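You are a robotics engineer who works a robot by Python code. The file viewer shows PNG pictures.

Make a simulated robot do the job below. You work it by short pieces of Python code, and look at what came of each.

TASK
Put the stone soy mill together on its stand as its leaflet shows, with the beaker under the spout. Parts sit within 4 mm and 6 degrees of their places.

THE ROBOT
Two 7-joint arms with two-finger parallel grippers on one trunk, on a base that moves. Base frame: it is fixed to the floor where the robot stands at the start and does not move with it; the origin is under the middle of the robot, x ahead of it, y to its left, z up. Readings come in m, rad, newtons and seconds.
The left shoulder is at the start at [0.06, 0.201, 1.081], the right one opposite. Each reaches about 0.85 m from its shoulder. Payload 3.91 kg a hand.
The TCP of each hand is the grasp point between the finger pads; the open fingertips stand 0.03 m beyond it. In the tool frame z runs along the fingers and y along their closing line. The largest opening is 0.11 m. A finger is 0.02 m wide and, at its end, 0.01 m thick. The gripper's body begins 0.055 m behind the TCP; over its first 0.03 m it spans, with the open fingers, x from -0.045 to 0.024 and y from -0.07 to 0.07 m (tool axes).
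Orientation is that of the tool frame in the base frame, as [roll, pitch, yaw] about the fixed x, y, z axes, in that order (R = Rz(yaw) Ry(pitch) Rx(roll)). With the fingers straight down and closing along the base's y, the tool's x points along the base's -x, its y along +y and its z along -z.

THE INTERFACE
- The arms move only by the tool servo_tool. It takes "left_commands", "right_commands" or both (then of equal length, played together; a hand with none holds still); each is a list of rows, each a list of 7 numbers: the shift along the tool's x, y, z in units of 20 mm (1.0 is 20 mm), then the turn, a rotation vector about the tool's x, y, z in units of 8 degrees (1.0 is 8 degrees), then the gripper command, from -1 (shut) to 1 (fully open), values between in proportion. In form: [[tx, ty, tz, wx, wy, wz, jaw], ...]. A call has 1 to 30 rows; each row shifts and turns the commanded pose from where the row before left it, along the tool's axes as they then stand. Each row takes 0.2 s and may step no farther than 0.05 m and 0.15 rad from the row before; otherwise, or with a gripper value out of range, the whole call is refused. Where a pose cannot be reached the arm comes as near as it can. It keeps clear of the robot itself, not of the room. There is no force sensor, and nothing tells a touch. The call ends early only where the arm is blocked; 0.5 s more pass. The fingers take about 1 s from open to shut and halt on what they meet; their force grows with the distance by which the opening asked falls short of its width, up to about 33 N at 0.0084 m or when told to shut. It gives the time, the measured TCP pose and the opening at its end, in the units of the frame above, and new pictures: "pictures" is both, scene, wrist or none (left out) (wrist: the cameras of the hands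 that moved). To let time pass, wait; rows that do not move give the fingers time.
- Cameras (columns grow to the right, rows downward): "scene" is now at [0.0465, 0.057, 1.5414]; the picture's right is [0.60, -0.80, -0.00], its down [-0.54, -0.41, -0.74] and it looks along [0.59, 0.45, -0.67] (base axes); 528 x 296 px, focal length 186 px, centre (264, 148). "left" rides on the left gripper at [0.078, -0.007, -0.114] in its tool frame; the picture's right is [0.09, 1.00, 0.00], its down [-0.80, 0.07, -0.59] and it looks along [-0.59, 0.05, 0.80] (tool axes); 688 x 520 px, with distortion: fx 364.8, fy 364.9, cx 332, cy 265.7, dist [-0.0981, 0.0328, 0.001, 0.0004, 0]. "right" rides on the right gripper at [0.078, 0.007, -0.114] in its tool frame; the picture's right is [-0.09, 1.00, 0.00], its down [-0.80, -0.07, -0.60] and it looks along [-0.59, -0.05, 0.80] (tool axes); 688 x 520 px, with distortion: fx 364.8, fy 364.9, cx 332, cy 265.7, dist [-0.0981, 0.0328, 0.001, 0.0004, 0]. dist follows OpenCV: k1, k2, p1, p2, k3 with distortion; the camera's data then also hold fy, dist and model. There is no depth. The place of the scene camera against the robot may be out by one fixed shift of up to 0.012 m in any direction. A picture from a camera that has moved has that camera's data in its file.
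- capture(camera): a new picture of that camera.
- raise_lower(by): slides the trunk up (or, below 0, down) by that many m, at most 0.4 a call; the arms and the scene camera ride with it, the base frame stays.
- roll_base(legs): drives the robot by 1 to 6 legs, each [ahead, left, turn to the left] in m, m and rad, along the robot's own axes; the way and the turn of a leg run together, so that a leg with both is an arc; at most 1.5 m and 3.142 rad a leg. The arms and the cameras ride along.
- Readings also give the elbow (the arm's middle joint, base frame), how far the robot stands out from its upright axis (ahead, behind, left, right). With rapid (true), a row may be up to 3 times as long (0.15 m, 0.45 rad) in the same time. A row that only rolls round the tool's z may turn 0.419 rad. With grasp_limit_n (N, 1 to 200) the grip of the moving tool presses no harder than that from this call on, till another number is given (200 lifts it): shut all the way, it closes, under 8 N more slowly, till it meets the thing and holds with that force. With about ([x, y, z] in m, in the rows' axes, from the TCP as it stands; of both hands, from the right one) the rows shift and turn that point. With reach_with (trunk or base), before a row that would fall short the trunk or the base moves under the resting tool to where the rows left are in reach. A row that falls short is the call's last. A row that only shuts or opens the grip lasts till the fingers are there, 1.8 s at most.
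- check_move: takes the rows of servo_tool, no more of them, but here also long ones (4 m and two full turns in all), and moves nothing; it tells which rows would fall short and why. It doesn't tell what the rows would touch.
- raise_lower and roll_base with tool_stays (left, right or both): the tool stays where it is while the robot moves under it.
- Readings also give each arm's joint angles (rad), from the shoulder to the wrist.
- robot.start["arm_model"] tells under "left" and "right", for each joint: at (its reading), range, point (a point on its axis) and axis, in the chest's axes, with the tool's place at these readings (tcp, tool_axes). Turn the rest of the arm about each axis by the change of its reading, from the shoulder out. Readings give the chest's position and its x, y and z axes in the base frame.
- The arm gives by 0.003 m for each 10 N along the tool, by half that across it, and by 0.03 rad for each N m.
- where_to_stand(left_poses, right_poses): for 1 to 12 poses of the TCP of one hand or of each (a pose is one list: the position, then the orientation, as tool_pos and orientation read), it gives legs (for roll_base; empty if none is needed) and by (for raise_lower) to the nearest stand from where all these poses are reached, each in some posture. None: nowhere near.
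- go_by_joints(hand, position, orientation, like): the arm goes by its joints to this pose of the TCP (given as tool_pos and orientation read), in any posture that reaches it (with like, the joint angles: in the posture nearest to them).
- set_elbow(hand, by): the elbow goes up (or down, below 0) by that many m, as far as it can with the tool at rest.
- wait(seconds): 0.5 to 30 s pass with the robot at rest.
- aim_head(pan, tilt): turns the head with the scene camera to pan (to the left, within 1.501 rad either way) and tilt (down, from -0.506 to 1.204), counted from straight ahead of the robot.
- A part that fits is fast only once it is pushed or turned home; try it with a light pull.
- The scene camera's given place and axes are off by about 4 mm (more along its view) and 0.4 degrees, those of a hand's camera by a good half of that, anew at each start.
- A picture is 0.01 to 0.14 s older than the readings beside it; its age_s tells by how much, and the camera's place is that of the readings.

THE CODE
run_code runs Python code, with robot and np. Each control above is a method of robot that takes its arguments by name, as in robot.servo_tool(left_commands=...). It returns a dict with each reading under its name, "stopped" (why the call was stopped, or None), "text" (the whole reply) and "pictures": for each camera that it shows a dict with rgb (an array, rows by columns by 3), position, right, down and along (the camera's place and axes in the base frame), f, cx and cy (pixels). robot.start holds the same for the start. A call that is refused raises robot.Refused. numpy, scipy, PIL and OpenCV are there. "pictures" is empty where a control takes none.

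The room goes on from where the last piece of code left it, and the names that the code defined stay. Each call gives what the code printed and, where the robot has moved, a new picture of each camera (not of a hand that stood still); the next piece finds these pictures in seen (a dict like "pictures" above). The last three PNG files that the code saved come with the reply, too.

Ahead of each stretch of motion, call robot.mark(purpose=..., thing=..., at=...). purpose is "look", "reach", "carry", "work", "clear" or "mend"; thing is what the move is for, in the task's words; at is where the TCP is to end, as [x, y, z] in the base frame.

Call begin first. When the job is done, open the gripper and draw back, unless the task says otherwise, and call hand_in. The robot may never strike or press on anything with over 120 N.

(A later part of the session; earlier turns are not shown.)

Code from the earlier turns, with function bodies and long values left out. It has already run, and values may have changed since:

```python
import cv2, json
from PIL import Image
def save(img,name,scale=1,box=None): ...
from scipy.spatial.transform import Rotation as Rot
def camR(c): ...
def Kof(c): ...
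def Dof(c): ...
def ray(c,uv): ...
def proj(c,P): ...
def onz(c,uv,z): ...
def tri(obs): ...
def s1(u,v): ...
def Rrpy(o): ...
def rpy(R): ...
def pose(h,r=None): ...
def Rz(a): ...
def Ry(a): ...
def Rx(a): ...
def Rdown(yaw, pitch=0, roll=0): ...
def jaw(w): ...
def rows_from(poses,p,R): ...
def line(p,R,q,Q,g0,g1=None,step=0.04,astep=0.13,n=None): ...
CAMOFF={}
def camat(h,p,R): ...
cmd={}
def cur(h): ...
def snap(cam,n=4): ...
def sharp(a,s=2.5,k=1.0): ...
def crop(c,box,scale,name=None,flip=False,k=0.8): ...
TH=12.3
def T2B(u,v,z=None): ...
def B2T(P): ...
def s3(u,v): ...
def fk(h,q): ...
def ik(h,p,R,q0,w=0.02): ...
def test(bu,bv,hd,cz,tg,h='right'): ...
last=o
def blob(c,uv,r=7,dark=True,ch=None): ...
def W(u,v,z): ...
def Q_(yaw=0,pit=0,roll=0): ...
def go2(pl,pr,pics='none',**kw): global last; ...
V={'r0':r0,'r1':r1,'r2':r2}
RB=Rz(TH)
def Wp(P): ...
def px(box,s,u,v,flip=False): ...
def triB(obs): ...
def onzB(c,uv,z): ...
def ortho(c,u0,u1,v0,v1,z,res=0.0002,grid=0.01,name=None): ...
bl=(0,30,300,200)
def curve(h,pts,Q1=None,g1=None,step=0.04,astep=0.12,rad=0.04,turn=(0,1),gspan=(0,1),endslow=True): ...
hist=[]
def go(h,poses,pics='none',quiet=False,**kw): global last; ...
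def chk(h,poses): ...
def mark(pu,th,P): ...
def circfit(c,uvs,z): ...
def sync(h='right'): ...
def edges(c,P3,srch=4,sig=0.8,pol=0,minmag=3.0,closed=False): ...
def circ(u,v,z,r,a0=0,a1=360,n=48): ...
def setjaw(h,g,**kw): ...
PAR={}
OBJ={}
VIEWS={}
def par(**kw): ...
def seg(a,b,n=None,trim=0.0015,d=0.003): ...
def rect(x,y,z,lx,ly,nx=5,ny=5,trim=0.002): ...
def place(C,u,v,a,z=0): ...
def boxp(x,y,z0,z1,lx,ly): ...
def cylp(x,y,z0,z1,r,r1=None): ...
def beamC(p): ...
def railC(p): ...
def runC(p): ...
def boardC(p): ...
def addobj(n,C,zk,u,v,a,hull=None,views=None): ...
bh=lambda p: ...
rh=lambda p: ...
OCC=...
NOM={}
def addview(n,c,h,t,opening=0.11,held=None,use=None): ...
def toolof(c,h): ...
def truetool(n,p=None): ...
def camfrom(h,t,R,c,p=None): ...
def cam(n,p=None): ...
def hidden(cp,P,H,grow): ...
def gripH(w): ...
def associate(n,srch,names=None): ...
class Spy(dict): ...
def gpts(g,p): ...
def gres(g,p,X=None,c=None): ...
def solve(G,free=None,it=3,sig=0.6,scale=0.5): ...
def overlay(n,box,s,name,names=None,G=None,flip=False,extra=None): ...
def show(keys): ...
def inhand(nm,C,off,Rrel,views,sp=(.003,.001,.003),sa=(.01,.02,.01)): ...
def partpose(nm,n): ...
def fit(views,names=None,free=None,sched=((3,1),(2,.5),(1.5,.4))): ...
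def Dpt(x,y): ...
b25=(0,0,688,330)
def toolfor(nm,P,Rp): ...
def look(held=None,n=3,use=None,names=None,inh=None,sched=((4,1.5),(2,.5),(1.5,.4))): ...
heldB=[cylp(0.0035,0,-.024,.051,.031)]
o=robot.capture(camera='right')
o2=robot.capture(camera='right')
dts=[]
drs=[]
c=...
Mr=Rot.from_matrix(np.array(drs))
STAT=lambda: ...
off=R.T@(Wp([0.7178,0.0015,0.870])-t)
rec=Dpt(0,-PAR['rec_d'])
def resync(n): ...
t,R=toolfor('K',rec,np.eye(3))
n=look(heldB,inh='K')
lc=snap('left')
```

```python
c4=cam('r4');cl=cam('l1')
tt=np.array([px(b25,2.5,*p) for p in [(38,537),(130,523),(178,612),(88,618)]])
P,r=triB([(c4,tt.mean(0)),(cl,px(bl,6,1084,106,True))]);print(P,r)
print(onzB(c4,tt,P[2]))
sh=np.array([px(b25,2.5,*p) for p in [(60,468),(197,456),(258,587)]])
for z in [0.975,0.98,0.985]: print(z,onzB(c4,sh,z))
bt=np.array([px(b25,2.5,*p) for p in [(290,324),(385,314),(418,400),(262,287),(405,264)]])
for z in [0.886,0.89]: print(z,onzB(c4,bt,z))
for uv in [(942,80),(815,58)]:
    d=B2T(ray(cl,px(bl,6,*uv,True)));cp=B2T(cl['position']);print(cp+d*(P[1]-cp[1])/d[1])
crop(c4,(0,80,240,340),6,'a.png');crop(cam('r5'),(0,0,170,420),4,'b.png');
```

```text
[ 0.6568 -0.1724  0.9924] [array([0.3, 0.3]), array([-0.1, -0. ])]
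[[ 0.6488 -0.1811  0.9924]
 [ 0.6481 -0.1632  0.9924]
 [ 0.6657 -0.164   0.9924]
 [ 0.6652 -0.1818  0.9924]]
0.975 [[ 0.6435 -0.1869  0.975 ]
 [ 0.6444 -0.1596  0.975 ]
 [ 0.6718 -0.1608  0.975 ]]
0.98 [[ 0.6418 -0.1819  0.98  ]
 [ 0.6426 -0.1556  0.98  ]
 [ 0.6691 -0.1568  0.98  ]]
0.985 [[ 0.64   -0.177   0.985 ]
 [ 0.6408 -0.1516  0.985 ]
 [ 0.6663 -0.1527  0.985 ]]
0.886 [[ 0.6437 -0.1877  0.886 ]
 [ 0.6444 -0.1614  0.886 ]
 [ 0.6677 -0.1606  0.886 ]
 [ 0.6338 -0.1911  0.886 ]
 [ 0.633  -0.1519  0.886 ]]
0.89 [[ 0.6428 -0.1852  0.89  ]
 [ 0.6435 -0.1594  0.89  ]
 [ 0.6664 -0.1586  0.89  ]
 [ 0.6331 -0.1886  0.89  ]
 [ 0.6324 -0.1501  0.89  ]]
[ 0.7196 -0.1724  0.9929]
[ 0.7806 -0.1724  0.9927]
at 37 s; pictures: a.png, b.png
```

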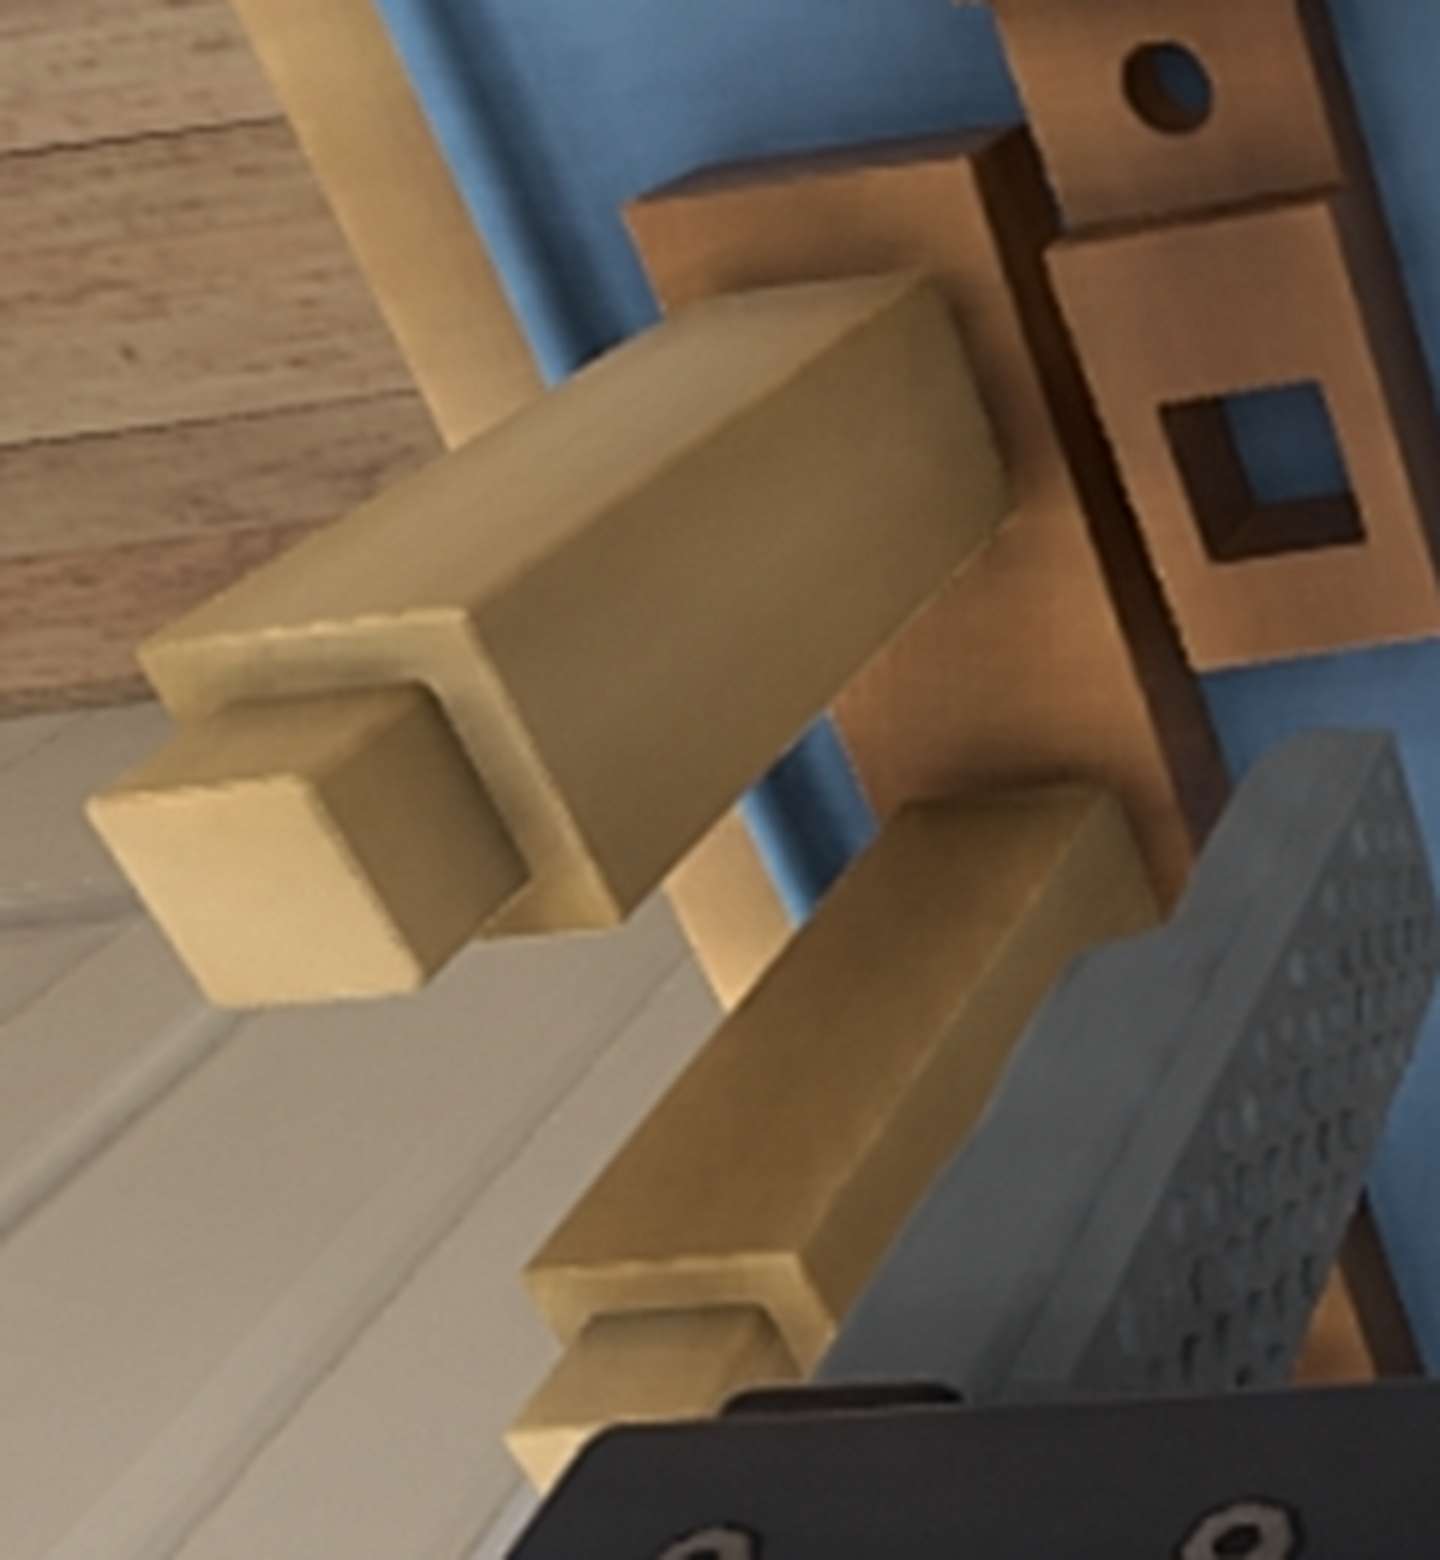

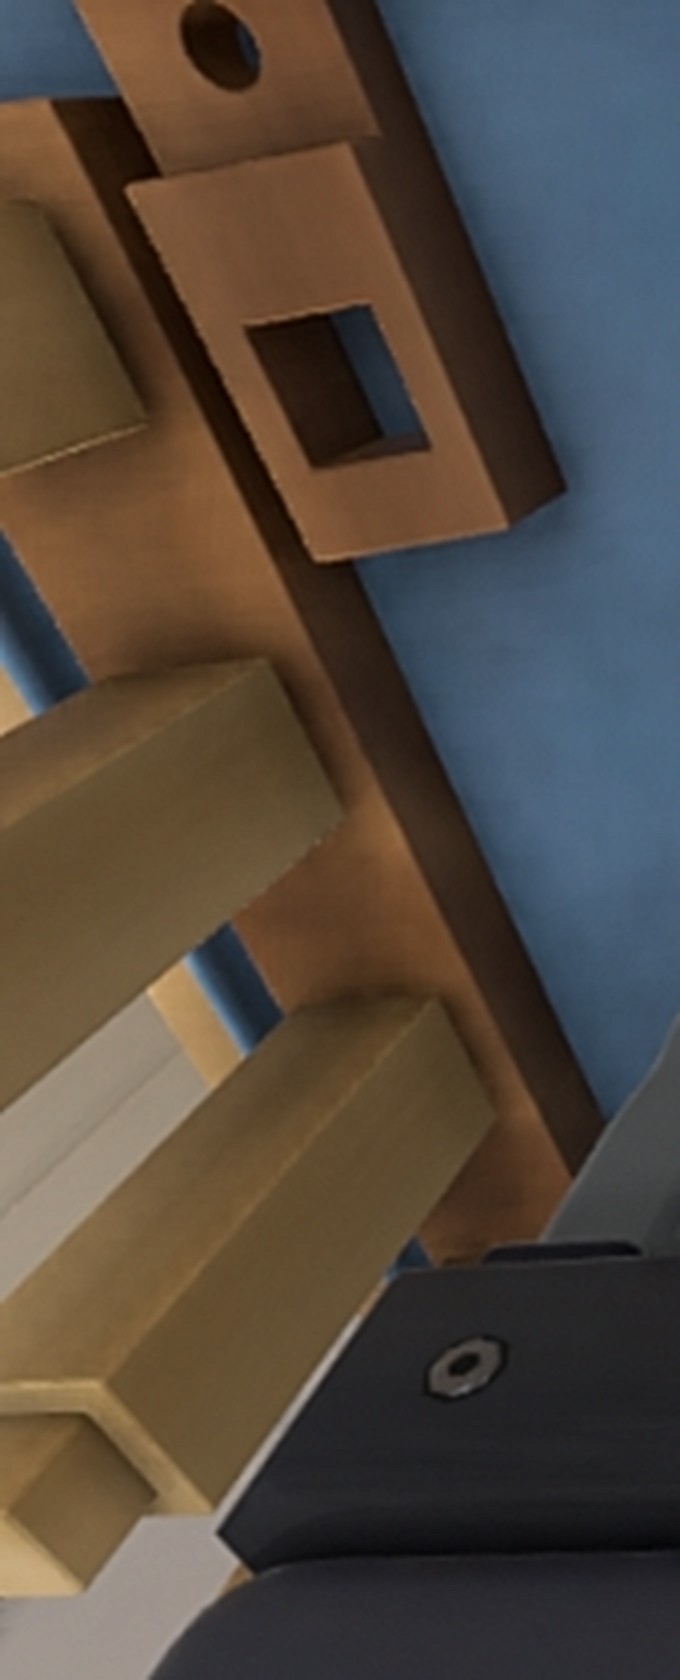

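```python
def associate(n,srch,names=None):
    v=VIEWS[n];c=cam(n);t,R=truetool(n);cp=B2T(c['position']);out=[]
    Hs=[(H,0.002,'occ') for H,tt in OCC if tt[0]<=v['t']<=tt[1]]+[(B2T(H@R.T+t),0.0012,'grip') for H in gripH(v['open'])]+[(B2T(H@R.T+t),0.0015,'held') for H in v['held']]
    act=[k for k,o in OBJ.items() if o['t'][0]<=v['t']<=o['t'][1] and (not o.get('inhand') or n in o['only'])]
    for k in act:
        o=OBJ[k]
        if o['hull']: Hs+=[(H,0.001,k) for H in (o['hull'](PAR,n) if o.get('pv') else o['hull'](PAR))]
    for k in act:
        if names and k not in names: continue
        if v['use'] and k not in v['use']: continue
        o=OBJ[k];C=o['f'](PAR,n) if o.get('pv') else o['f'](PAR);allP=np.concatenate(C)
        q=(Wp(allP)-c['position'])@camR(c);vis=(q[:,2]>0.04)&(np.hypot(q[:,0],q[:,1])<1.3*q[:,2])
        if not vis.any(): continue
        for H,gr,own in Hs:
            if o.get('inhand') and own=='held': continue
            vis&=~hidden(cp,allP,H,-0.0002 if own==k else gr)
        off=0;I=[];E=[];N=[]
        for ci,cu in enumerate(C):
            vv=vis[off:off+len(cu)]
            if vv.sum()>=2:
                e,idx=edges(c,cu,srch,minmag=2.5);keep=vv[idx]
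                uv=proj(c,Wp(cu));tt=np.gradient(uv,axis=0);tt/=np.linalg.norm(tt,axis=1)[:,None]+1e-12
                I+=list(idx[keep]+off);E+=list(e[keep]);N+=list(np.c_[-tt[:,1],tt[:,0]][idx[keep]])
            off+=len(cu)
        if len(I)>=6: out.append((n,k,np.array(I),np.array(E),np.array(N)))
    return out
def inhand(nm,C,off,Rrel,views,sp=(.002,.001,.002),sa=(.01,.02,.01),hull=None):
    for k in range(3): par(**{nm+'p%d'%k:(float(off[k]),sp[k]),nm+'r%d'%k:(0.,sa[k])})
    def rel(p): return np.array([p[nm+'p%d'%k] for k in range(3)]),cv2.Rodrigues(np.array([p[nm+'r%d'%k] for k in range(3)]))[0]@Rrel
    def mk(C):
        def f(p,n):
            t,R=truetool(n,p);o,M=rel(p);return [B2T((c@M.T+o)@R.T+t) for c in C(p)]
        return f
    OBJ[nm]=dict(f=mk(C),pv=True,inhand=True,hull=mk(hull) if hull else None,t=[0,1e9],only=list(views),rel=rel)
def legC(p,low=False):
    w,h,tw,th=p['lW'],p['lH'],p['tW'],p['tH'];C=rect(0,0,h,w,w,7,7)+rect(0,0,h+th,tw,tw,6,6)+rect(0,0,0,w,w,7,7)
    for i in(-1,1):
        for j in(-1,1):
            C+=[seg((i*w/2,j*w/2,0),(i*w/2,j*w/2,h),16,.003),seg((i*tw/2,j*tw/2,h),(i*tw/2,j*tw/2,h+th),4,.003)]
            if low: C+=[seg((i*tw/2,j*tw/2,-p['tL']),(i*tw/2,j*tw/2,0),6,.002)]
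    if low: C+=rect(0,0,-p['tL'],tw,tw,8,8)
    return C
def legH(p,low=False): return [boxp(0,0,0,p['lH'],p['lW'],p['lW']),boxp(0,0,-p['tL'] if low else 0,p['lH']+p['tH'],p['tW'],p['tW'])]
par(lW=(.026,.0005),lH=(.09,.003),tW=(.0178,.0005),tH=(.016,.002),tL=(.016,.003),lz=(.886,.003))
OCC[3]=(boxp(.75,-.173,.865,.884,.23,.04),[0,1e9])
for i in range(4): addobj('L%d'%(i+1),legC,'lz',.657+.062*i,-.173,0,legH)
fit(['r3','r4','r5','r6','l1'],['L1','L2','L3','L4'],lambda k:k[0] in 'Llt' and '_' not in k and not k.startswith('left'),((4,2),(3,1),(2,.5),(1.5,.4)))
show(['lW','lH','tW','tH','lz']+['L%d%s'%(i,s) for i in(1,2,3,4) for s in 'uva'])
overlay('r4',(0,80,240,340),5,'a.png');
TILT=28
def along(Q): return B2T(Q[:,2])
def legtarget(k,zg=0.064):
    return np.array([PAR[k+'u'],PAR[k+'v'],PAR['lz']+zg]),Q_(np.degrees(PAR[k+'a'])*0,TILT)
g,Q=legtarget('L1');p0=B2T(cur('right')[0])
pa=curve('right',[p0+[0,0,.11],g-along(Q)*0.13,g-along(Q)*0.07],Q,jaw(0.055),rad=[.045,.04],turn=(.15,.8),gspan=(.2,.8))
print(chk('right',pa),len(pa))
```

```text
fit (421, np.float64(0.21117342235144376)) {'L1': 193, 'L2': 156, 'L3': 49, 'L4': 23}
lW=27.52±0.07  lH=89.16±2.12  tW=17.76±0.13  tH=16.29±0.17  lz=885.14±2.12  L1u=657.74±0.10  L1v=-174.58±0.19  L1a=-0.75±0.22  L2u=719.92±0.15  L2v=-174.32±0.22  L2a=1.31±0.48  L3u=783.19±1.55  L3v=-176.60±2.45  L3a=0.96±0.65  L4u=843.12±4.69  L4v=-173.51±8.30  L4a=5.67±1.99
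True 19
at 37 s; pictures: scene, a.png
```

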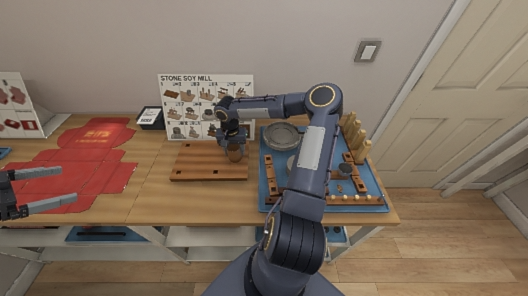

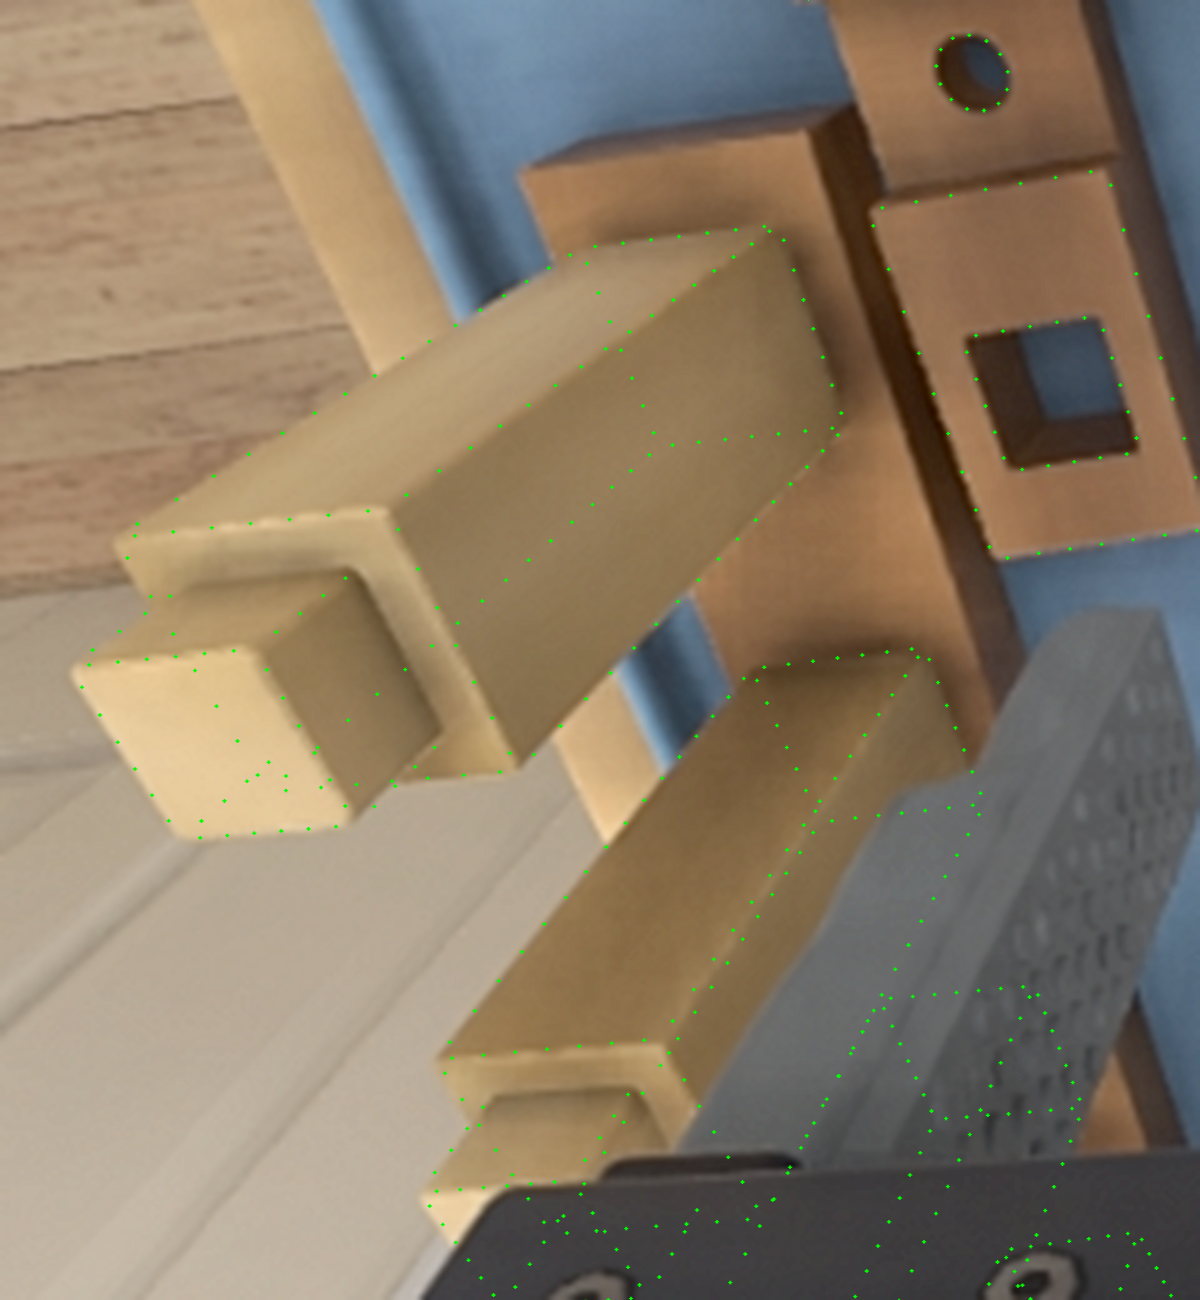

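```python
mark('clear','beaker',B2T(cur('right')[0])+[0,0,.08])
p,R=cur('right');go('right',[(p+[0,0,.002],R,jaw(0.085))]*1+[(p+[0,0,.002],R,jaw(0.085))]*2)
tK=last['clock'];OCC.append((cylp(rec[0],rec[1],.886,.961,.0285,.0305),[37.0,1e9]))
mark('reach','leg',g)
p0=B2T(cur('right')[0])
pa=curve('right',[p0+[0,0,.11],g-along(Q)*0.13,g-along(Q)*0.07],Q,jaw(0.055),rad=[.045,.04],turn=(.15,.8),gspan=(.2,.8))
go('right',pa)
n=look();overlay(n,(0,0,688,330),2.5,'a.png');print(last['right_joint angles'])
```

```text
right t 38.1 at [0.6639 0.3634 0.9377] err mm [-0.4 -0.7 -0.1] rot [-0.11 -0.17  0.01] open 0.0849
right t 42.4 at [ 0.6233 -0.1751  1.0108] err mm [-1.6 -0.5 -0.1] rot [ 0.08  0.44 -0.02] open 0.0544
fit (185, np.float64(0.2831616516787336)) {'BR': 78, 'L1': 69, 'L2': 38}
r11 true [ 0.6239 -0.1757  1.011 ] -cmd mm [-0.95 -1.08  0.01] rot [ 0.47  0.19 -0.06] noise [ 0.5 -0.8 -1.2  7.9 -3.2 -1.9]
[-0.461, -1.168, -1.115, 1.628, -1.293, 1.206, -0.079]
at 42 s; pictures: scene, right, a.png
```

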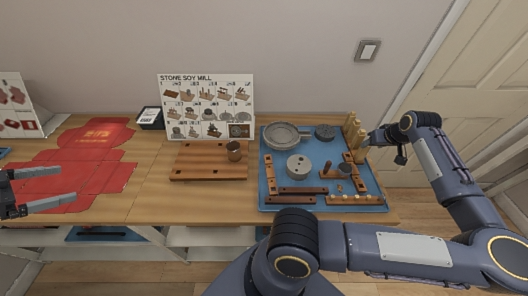

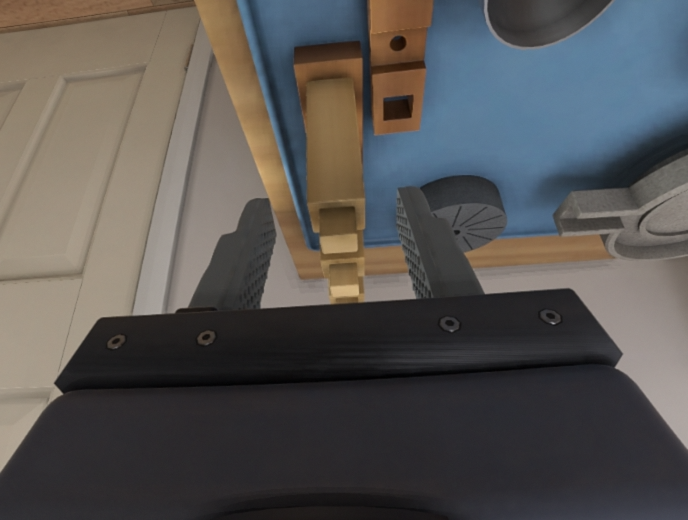

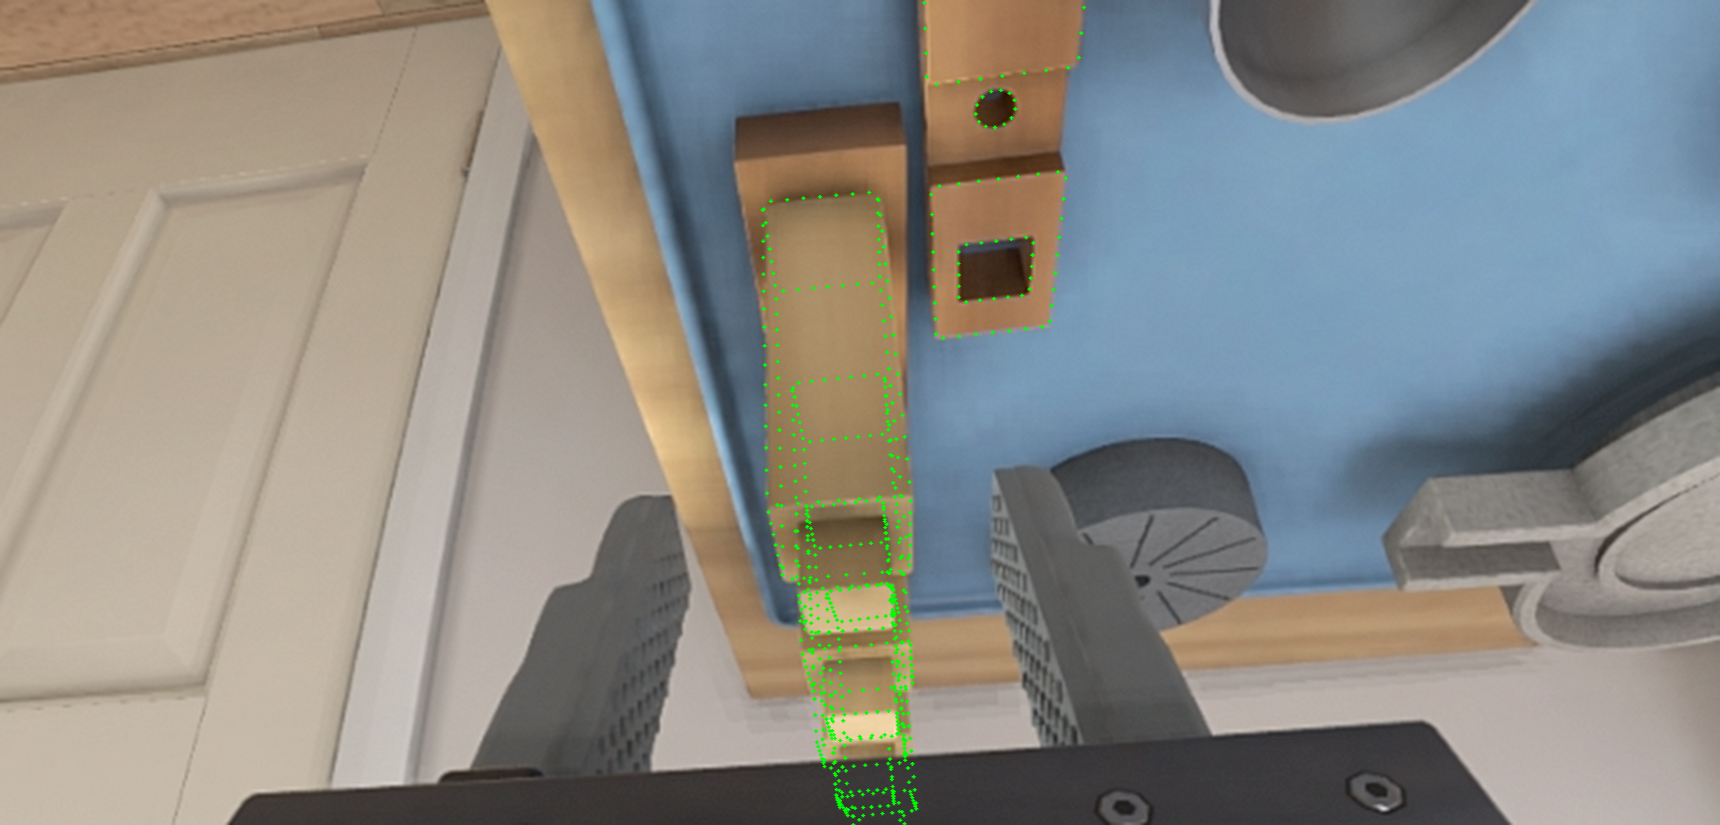

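```python
print(B2T(last['right_elbow']))
par(lW=(.0277,.0005),lH=(.09,.0003),lz=(.8845,.002))
fit(['r3','r4','r5','r11'],['L1','L2','BR','UN'],lambda k:(k[0] in 'Llt' and '_' not in k and not k.startswith('left')) or k.startswith('r11_'),((2,.5),(1.5,.4)))
show(['lW','lH','tW','tH','lz']+['L%d%s'%(i,s) for i in(1,2) for s in 'uva']+['r11_%d'%k for k in range(6)])
resync('r11');g,Q=legtarget('L1');print(g)
go('right',curve('right',[g],Q,step=0.025))
n=look();overlay(n,(170,0,520,330),4,'a.png',['L1','BR']);
```

```text
[ 0.2193 -0.1525  1.1556]
fit (861, np.float64(0.1298817846151494)) {'BR': 383, 'L1': 201, 'L2': 114, 'UN': 163}
lW=27.66±0.06  lH=90.02±0.30  tW=17.84±0.09  tH=16.20±0.11  lz=885.45±0.32  L1u=657.34±0.06  L1v=-173.61±0.10  L1a=-0.52±0.19  L2u=719.41±0.11  L2v=-173.72±0.14  L2a=1.29±0.34  r11_0=0.50±0.20  r11_1=0.10±0.14  r11_2=-0.47±0.16  r11_3=0.94±1.06  r11_4=-1.89±1.24  r11_5=-1.26±1.35
[ 0.6573 -0.1736  0.9494]
right t 43.5 at [ 0.6546 -0.1739  0.9497] err mm [-2.8 -0.3  0.3] rot [ 0.03 -0.13  0.07] open 0.0544
fit (107, np.float64(0.17871046524208212)) {'BR': 79, 'L1': 28}
r12 true [ 0.6551 -0.1741  0.9509] -cmd mm [-2.26 -0.52  1.49] rot [ 0.   -0.09 -0.02] noise [-0.8  0.3 -0.6 -1.1  1.2  0.2]
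at 44 s; pictures: scene, right, a.png
```

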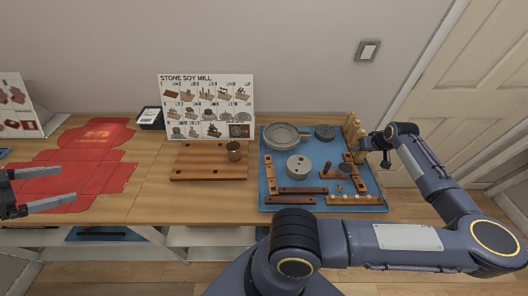

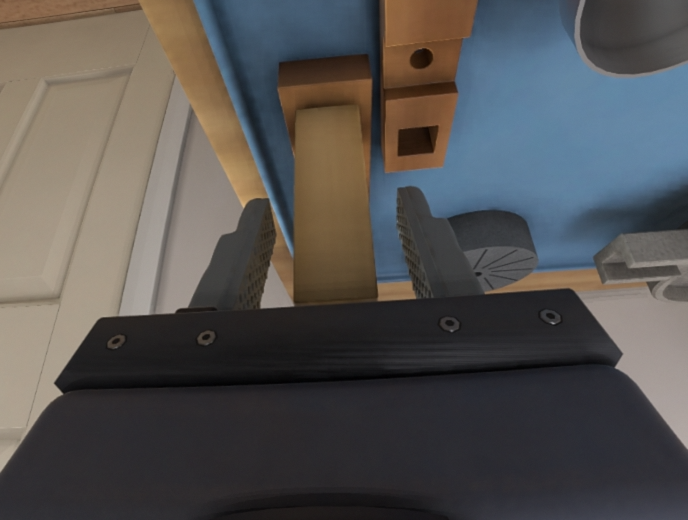

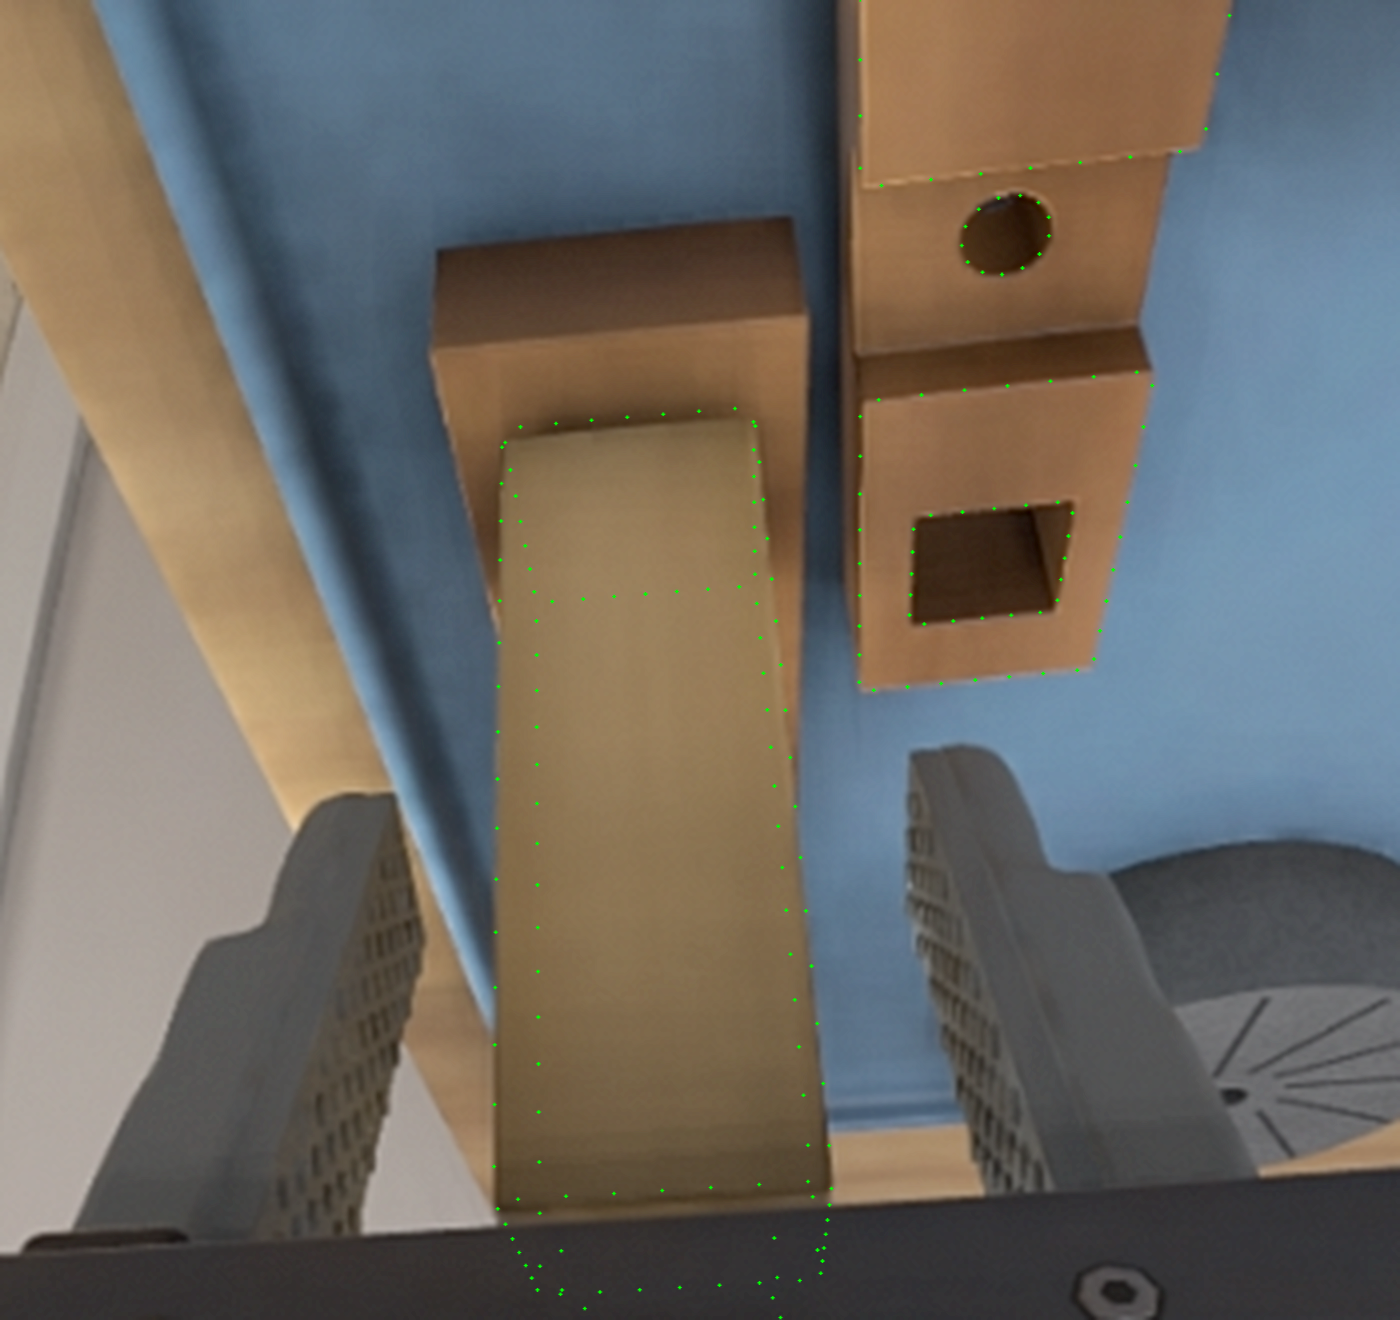

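```python
setjaw('right',-1,grasp_limit_n=200)
nG=look(names=['BR']);OBJ['L1']['t'][1]=last['clock']+0.1
p0=B2T(cur('right')[0])
mark('carry','leg',p0+[0,0,.05])
go('right',curve('right',[p0+[0,0,.045]],step=0.02))
t,R=truetool(nG);k='L1'
off=R.T@(Wp([PAR[k+'u'],PAR[k+'v'],PAR['lz']])-t);print(off)
inhand('H1',lambda p:legC(p,True),off,R.T@Rz(TH),[],hull=lambda p:legH(p,True))
heldL=[(H@OBJ['H1']['rel'](PAR)[1].T+off) for H in legH(PAR,True)]
n=look(heldL,names=['BR','L2'],inh='H1');overlay(n,(230,0,480,330),5,'a.png',['H1','BR']);crop(V[n],(260,40,400,160),10,'b.png');
```

```text
right t 44.7 at [ 0.6545 -0.173   0.9507] err mm [-2.9  0.6  1.3] rot [0.08 0.04 0.04] open 0.0275
fit (79, np.float64(0.1795939822171264)) {'BR': 79}
r13 true [ 0.6548 -0.173   0.9512] -cmd mm [-2.54  0.6   1.7 ] rot [-0.14 -0.03 -0.11] noise [-0.6 -0.8 -0.2 -1.2  0.1 -0.3]
right t 45.9 at [ 0.6561 -0.1729  0.9943] err mm [-1.2  0.7 -0.1] rot [0.13 0.04 0.06] open 0.0275
[ 0.0286 -0.0004  0.0592]
fit (59, np.float64(0.13458981873786027)) {'BR': 59}
r14 true [ 0.6559 -0.1728  0.9942] -cmd mm [-1.46  0.78 -0.23] rot [ 0.02  0.18 -0.03] noise [-0.4  0.1 -0.1  0.2  0.7  0.3]
at 46 s; pictures: scene, right, a.png, b.png
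```

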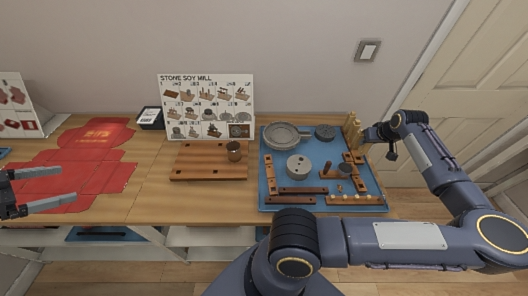

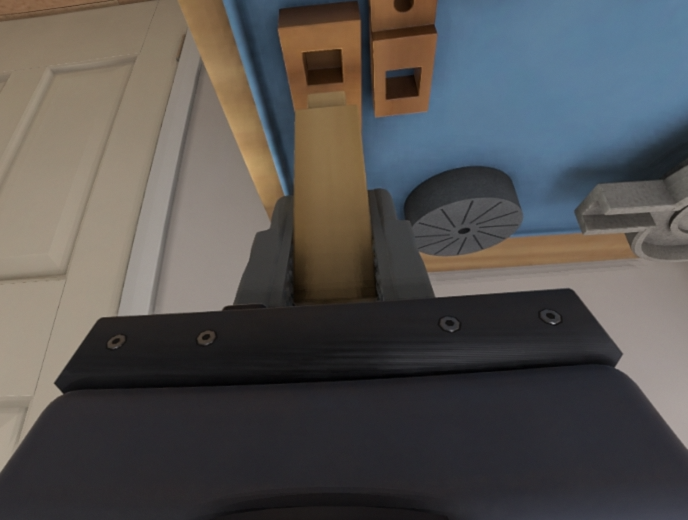

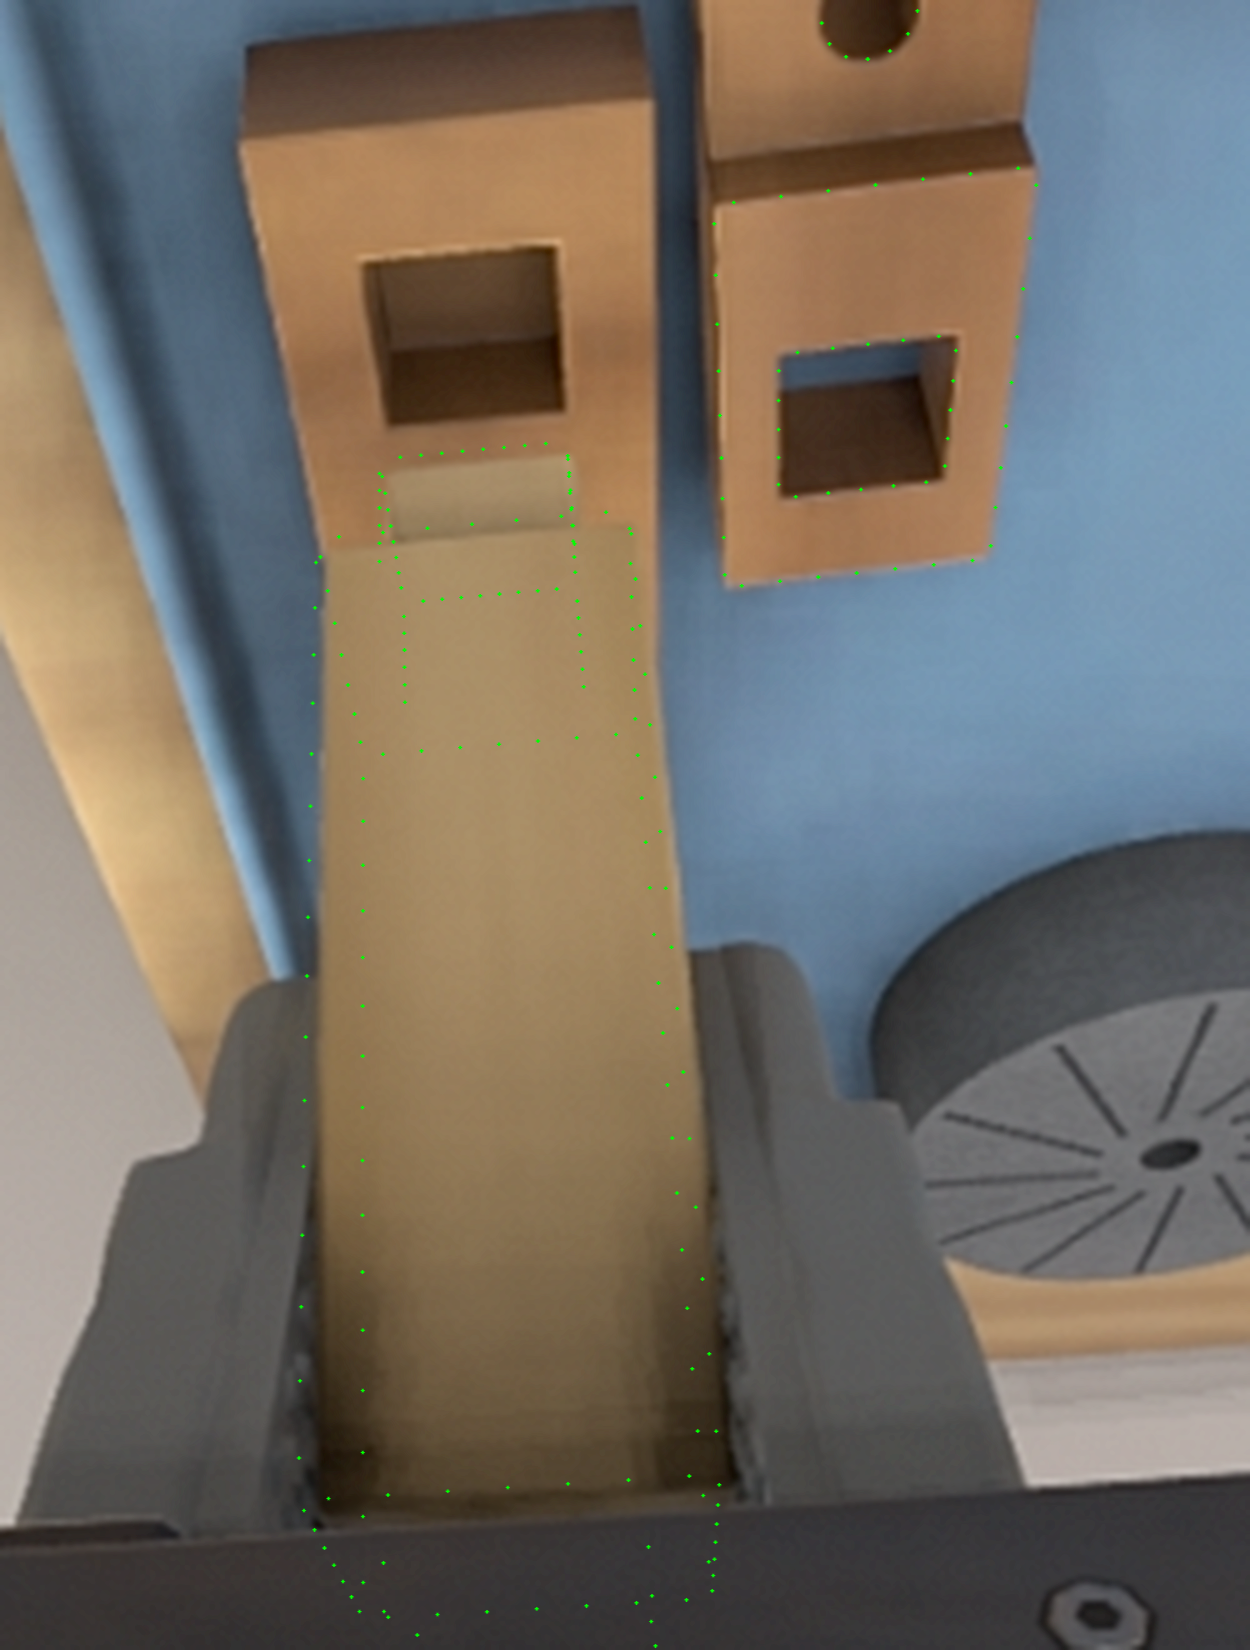

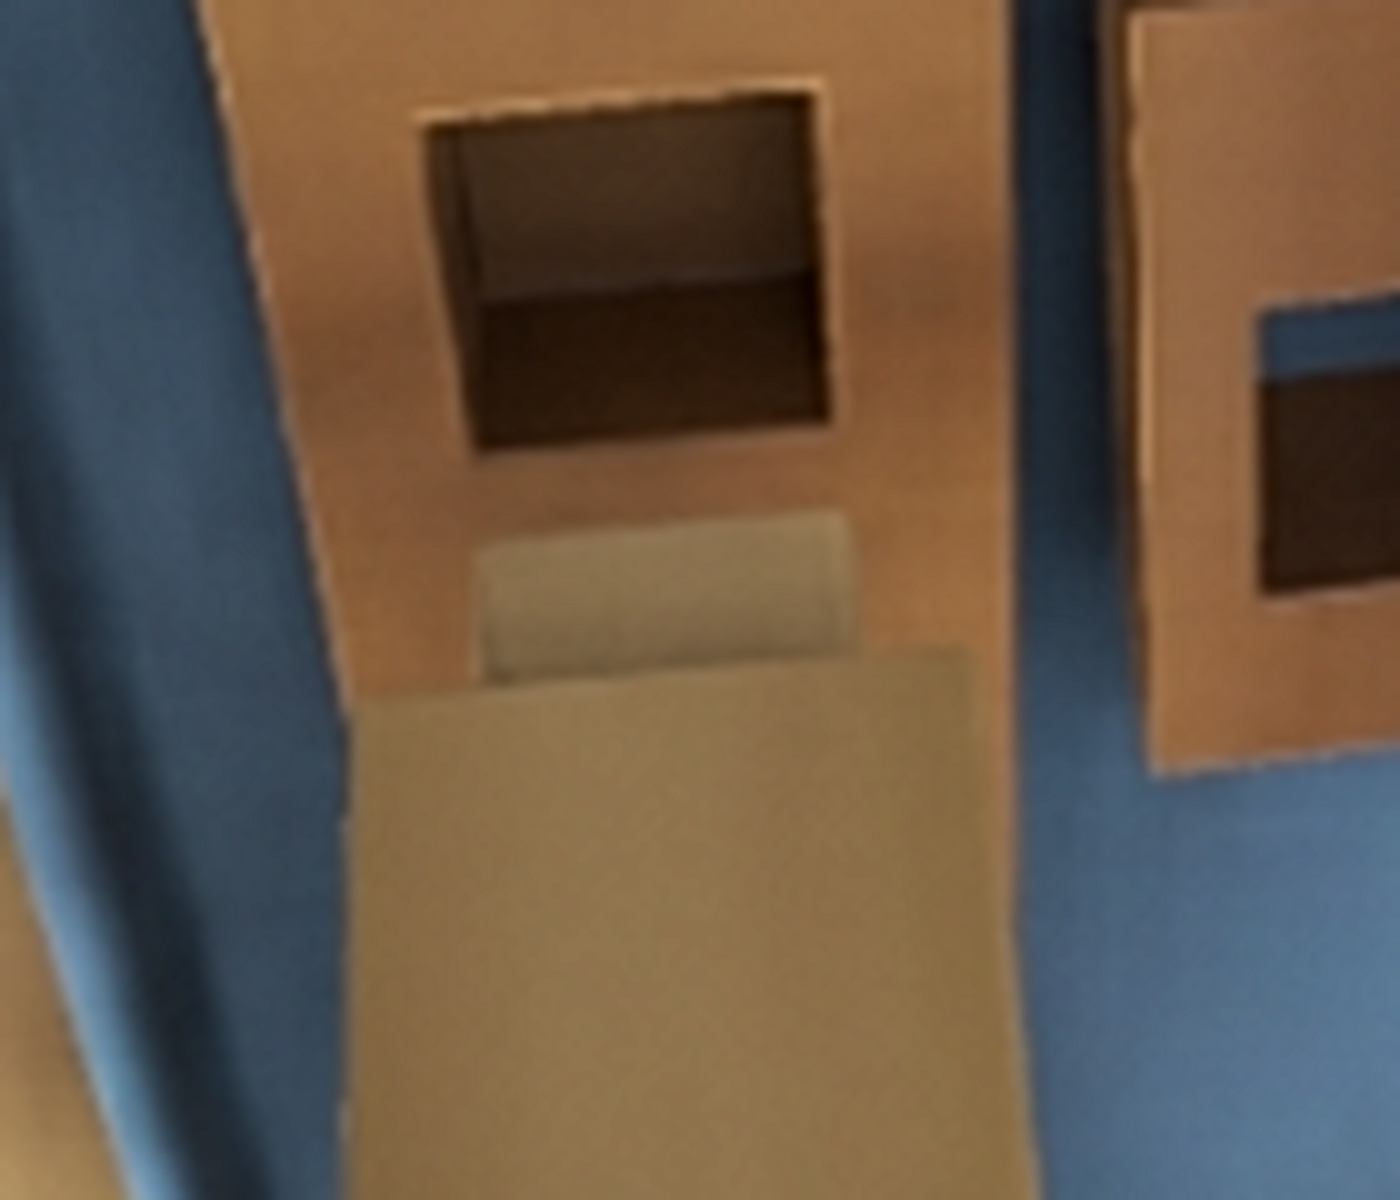

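```python
def overlay(n,box,s,name,names=None,flip=False,extra=None,allpts=False):
    v=VIEWS[n];c=cam(n);im=crop(c,box,s,k=0.4);im=np.clip((im/255.)**0.8*270,0,255).astype(np.uint8).copy();t,R=truetool(n);cp=B2T(c['position'])
    def P(uv): return tuple(np.round(((np.array(uv)-box[:2]+.5)*s-.5)*4).astype(int).tolist())
    act=[k for k,o in OBJ.items() if o['t'][0]<=v['t']<=o['t'][1] and (not o.get('inhand') or n in o['only'])]
    Hs=[(B2T(H@R.T+t),0.0,'grip') for H in gripH(v['open'])]
    for k in act:
        o=OBJ[k]
        if o['hull']: Hs+=[(H,0,k) for H in (o['hull'](PAR,n) if o.get('pv') else o['hull'](PAR))]
    for k in (names or act):
        o=OBJ[k];X=np.concatenate(o['f'](PAR,n) if o.get('pv') else o['f'](PAR))
        q=(Wp(X)-c['position'])@camR(c);ok=(q[:,2]>0.03)&(np.hypot(q[:,0],q[:,1])<1.3*q[:,2])
        if not allpts:
            for H,gr,own in Hs: ok&=~hidden(cp,X,H,-0.0002)
        for uv in proj(c,Wp(X))[ok]: cv2.circle(im,P(uv),6,(255,0,255) if o.get('inhand') else (0,255,0),-1,cv2.LINE_AA,2)
    for X in extra or []:
        for uv in proj(c,Wp(X)): cv2.circle(im,P(uv),6,(0,255,255),-1,cv2.LINE_AA,2)
    if flip: im=im[::-1,::-1]
    if name: Image.fromarray(im).save(name)
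    return im
def rackC(p):
    C=rect(.093,0,0,p['kL'],p['kW'],60,9)
    return C
par(kL=(.234,.003),kW=(.04,.002),kz=(.8845,.003),kS=(.0195,.002))
addobj('RK',rackC,'kz',.6573,-.1736,0,lambda p:[boxp(.093,0,-.015,0,p['kL'],p['kW'])])
OCC[3]=(OCC[3][0],[-1,-1])
for i in range(4):
    OBJ['RK%d'%(i+1)]=dict(f=(lambda p,i=i:place(rect(.062*i,0,0,p['kS'],p['kS'],6,6),p['RKu'],p['RKv'],p['RKa'],p['kz'])),hull=None,t=[45 if i==0 else 1e8,1e9])
print(onzB(cam('r14'),np.array([px((230,0,480,330),5,*q) for q in [(240,143),(655,98),(360,260),(560,243),(567,412),(385,427)]]),.8845))
vs=['r3','r4','r5','r11','r12','r13','r14']
fit(vs,['RK','RK1'],lambda k:k[:2] in('RK','kL','kW','kz','kS'),((4,2),(3,1),(2,.5)))
fit(vs,['RK','RK1','BR','UN','L1','L2'],lambda k:k[:2] in('RK','kL','kW','kz','kS','L1','L2','lz') or k[:3] in('r11','r12','r13','r14'),((3,1),(2,.5),(1.5,.4)))
show(['RKu','RKv','RKa','kL','kW','kz','kS','lz','L1u','L1v','L1a'])
t,R=truetool(nG);off=R.T@(Wp([PAR['L1u'],PAR['L1v'],PAR['kz']])-t);print(off)
inhand('H1',lambda p:legC(p,True),off,R.T@Rz(TH),['r14'],hull=lambda p:legH(p,True),sp=(.0006,.001,.0006))
fit(['r14'],['H1'],lambda k:k[:2] in('H1','tL'),((5,2),(3,1),(2,.5)))
show([k for k in PAR if k[:2] in('H1','tL')])
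overlay('r14',(230,0,480,330),5,'a.png');overlay('r12',(230,0,480,330),5,'b.png');
```

```text
[[ 0.6335 -0.1933  0.8845]
 [ 0.6333 -0.1535  0.8845]
 [ 0.6469 -0.1837  0.8845]
 [ 0.6472 -0.1633  0.8845]
 [ 0.6673 -0.1637  0.8845]
 [ 0.667  -0.1839  0.8845]]
fit (285, np.float64(0.1060085073836051)) {'RK': 285}
fit (1434, np.float64(0.13540588876250387)) {'BR': 600, 'L1': 252, 'L2': 133, 'RK': 286, 'UN': 163}
RKu=657.48±1.49  RKv=-173.76±0.05  RKa=-0.19±0.06  kL=233.99±2.97  kW=40.06±0.07  kz=883.98±0.09  kS=19.50±0.00  lz=885.48±0.09  L1u=657.38±0.05  L1v=-173.63±0.07  L1a=-0.49±0.19
[ 0.0293 -0.0005  0.0605]
fit (41, np.float64(0.2601113907980362)) {'H1': 41}
tL=22.11±0.53  H1p0=27.62±0.21  H1r0=5.53±3.82  H1p1=0.31±0.11  H1r1=-5.82±12.57  H1p2=59.28±0.50  H1r2=-1.27±7.48
at 46 s; pictures: a.png, b.png
```

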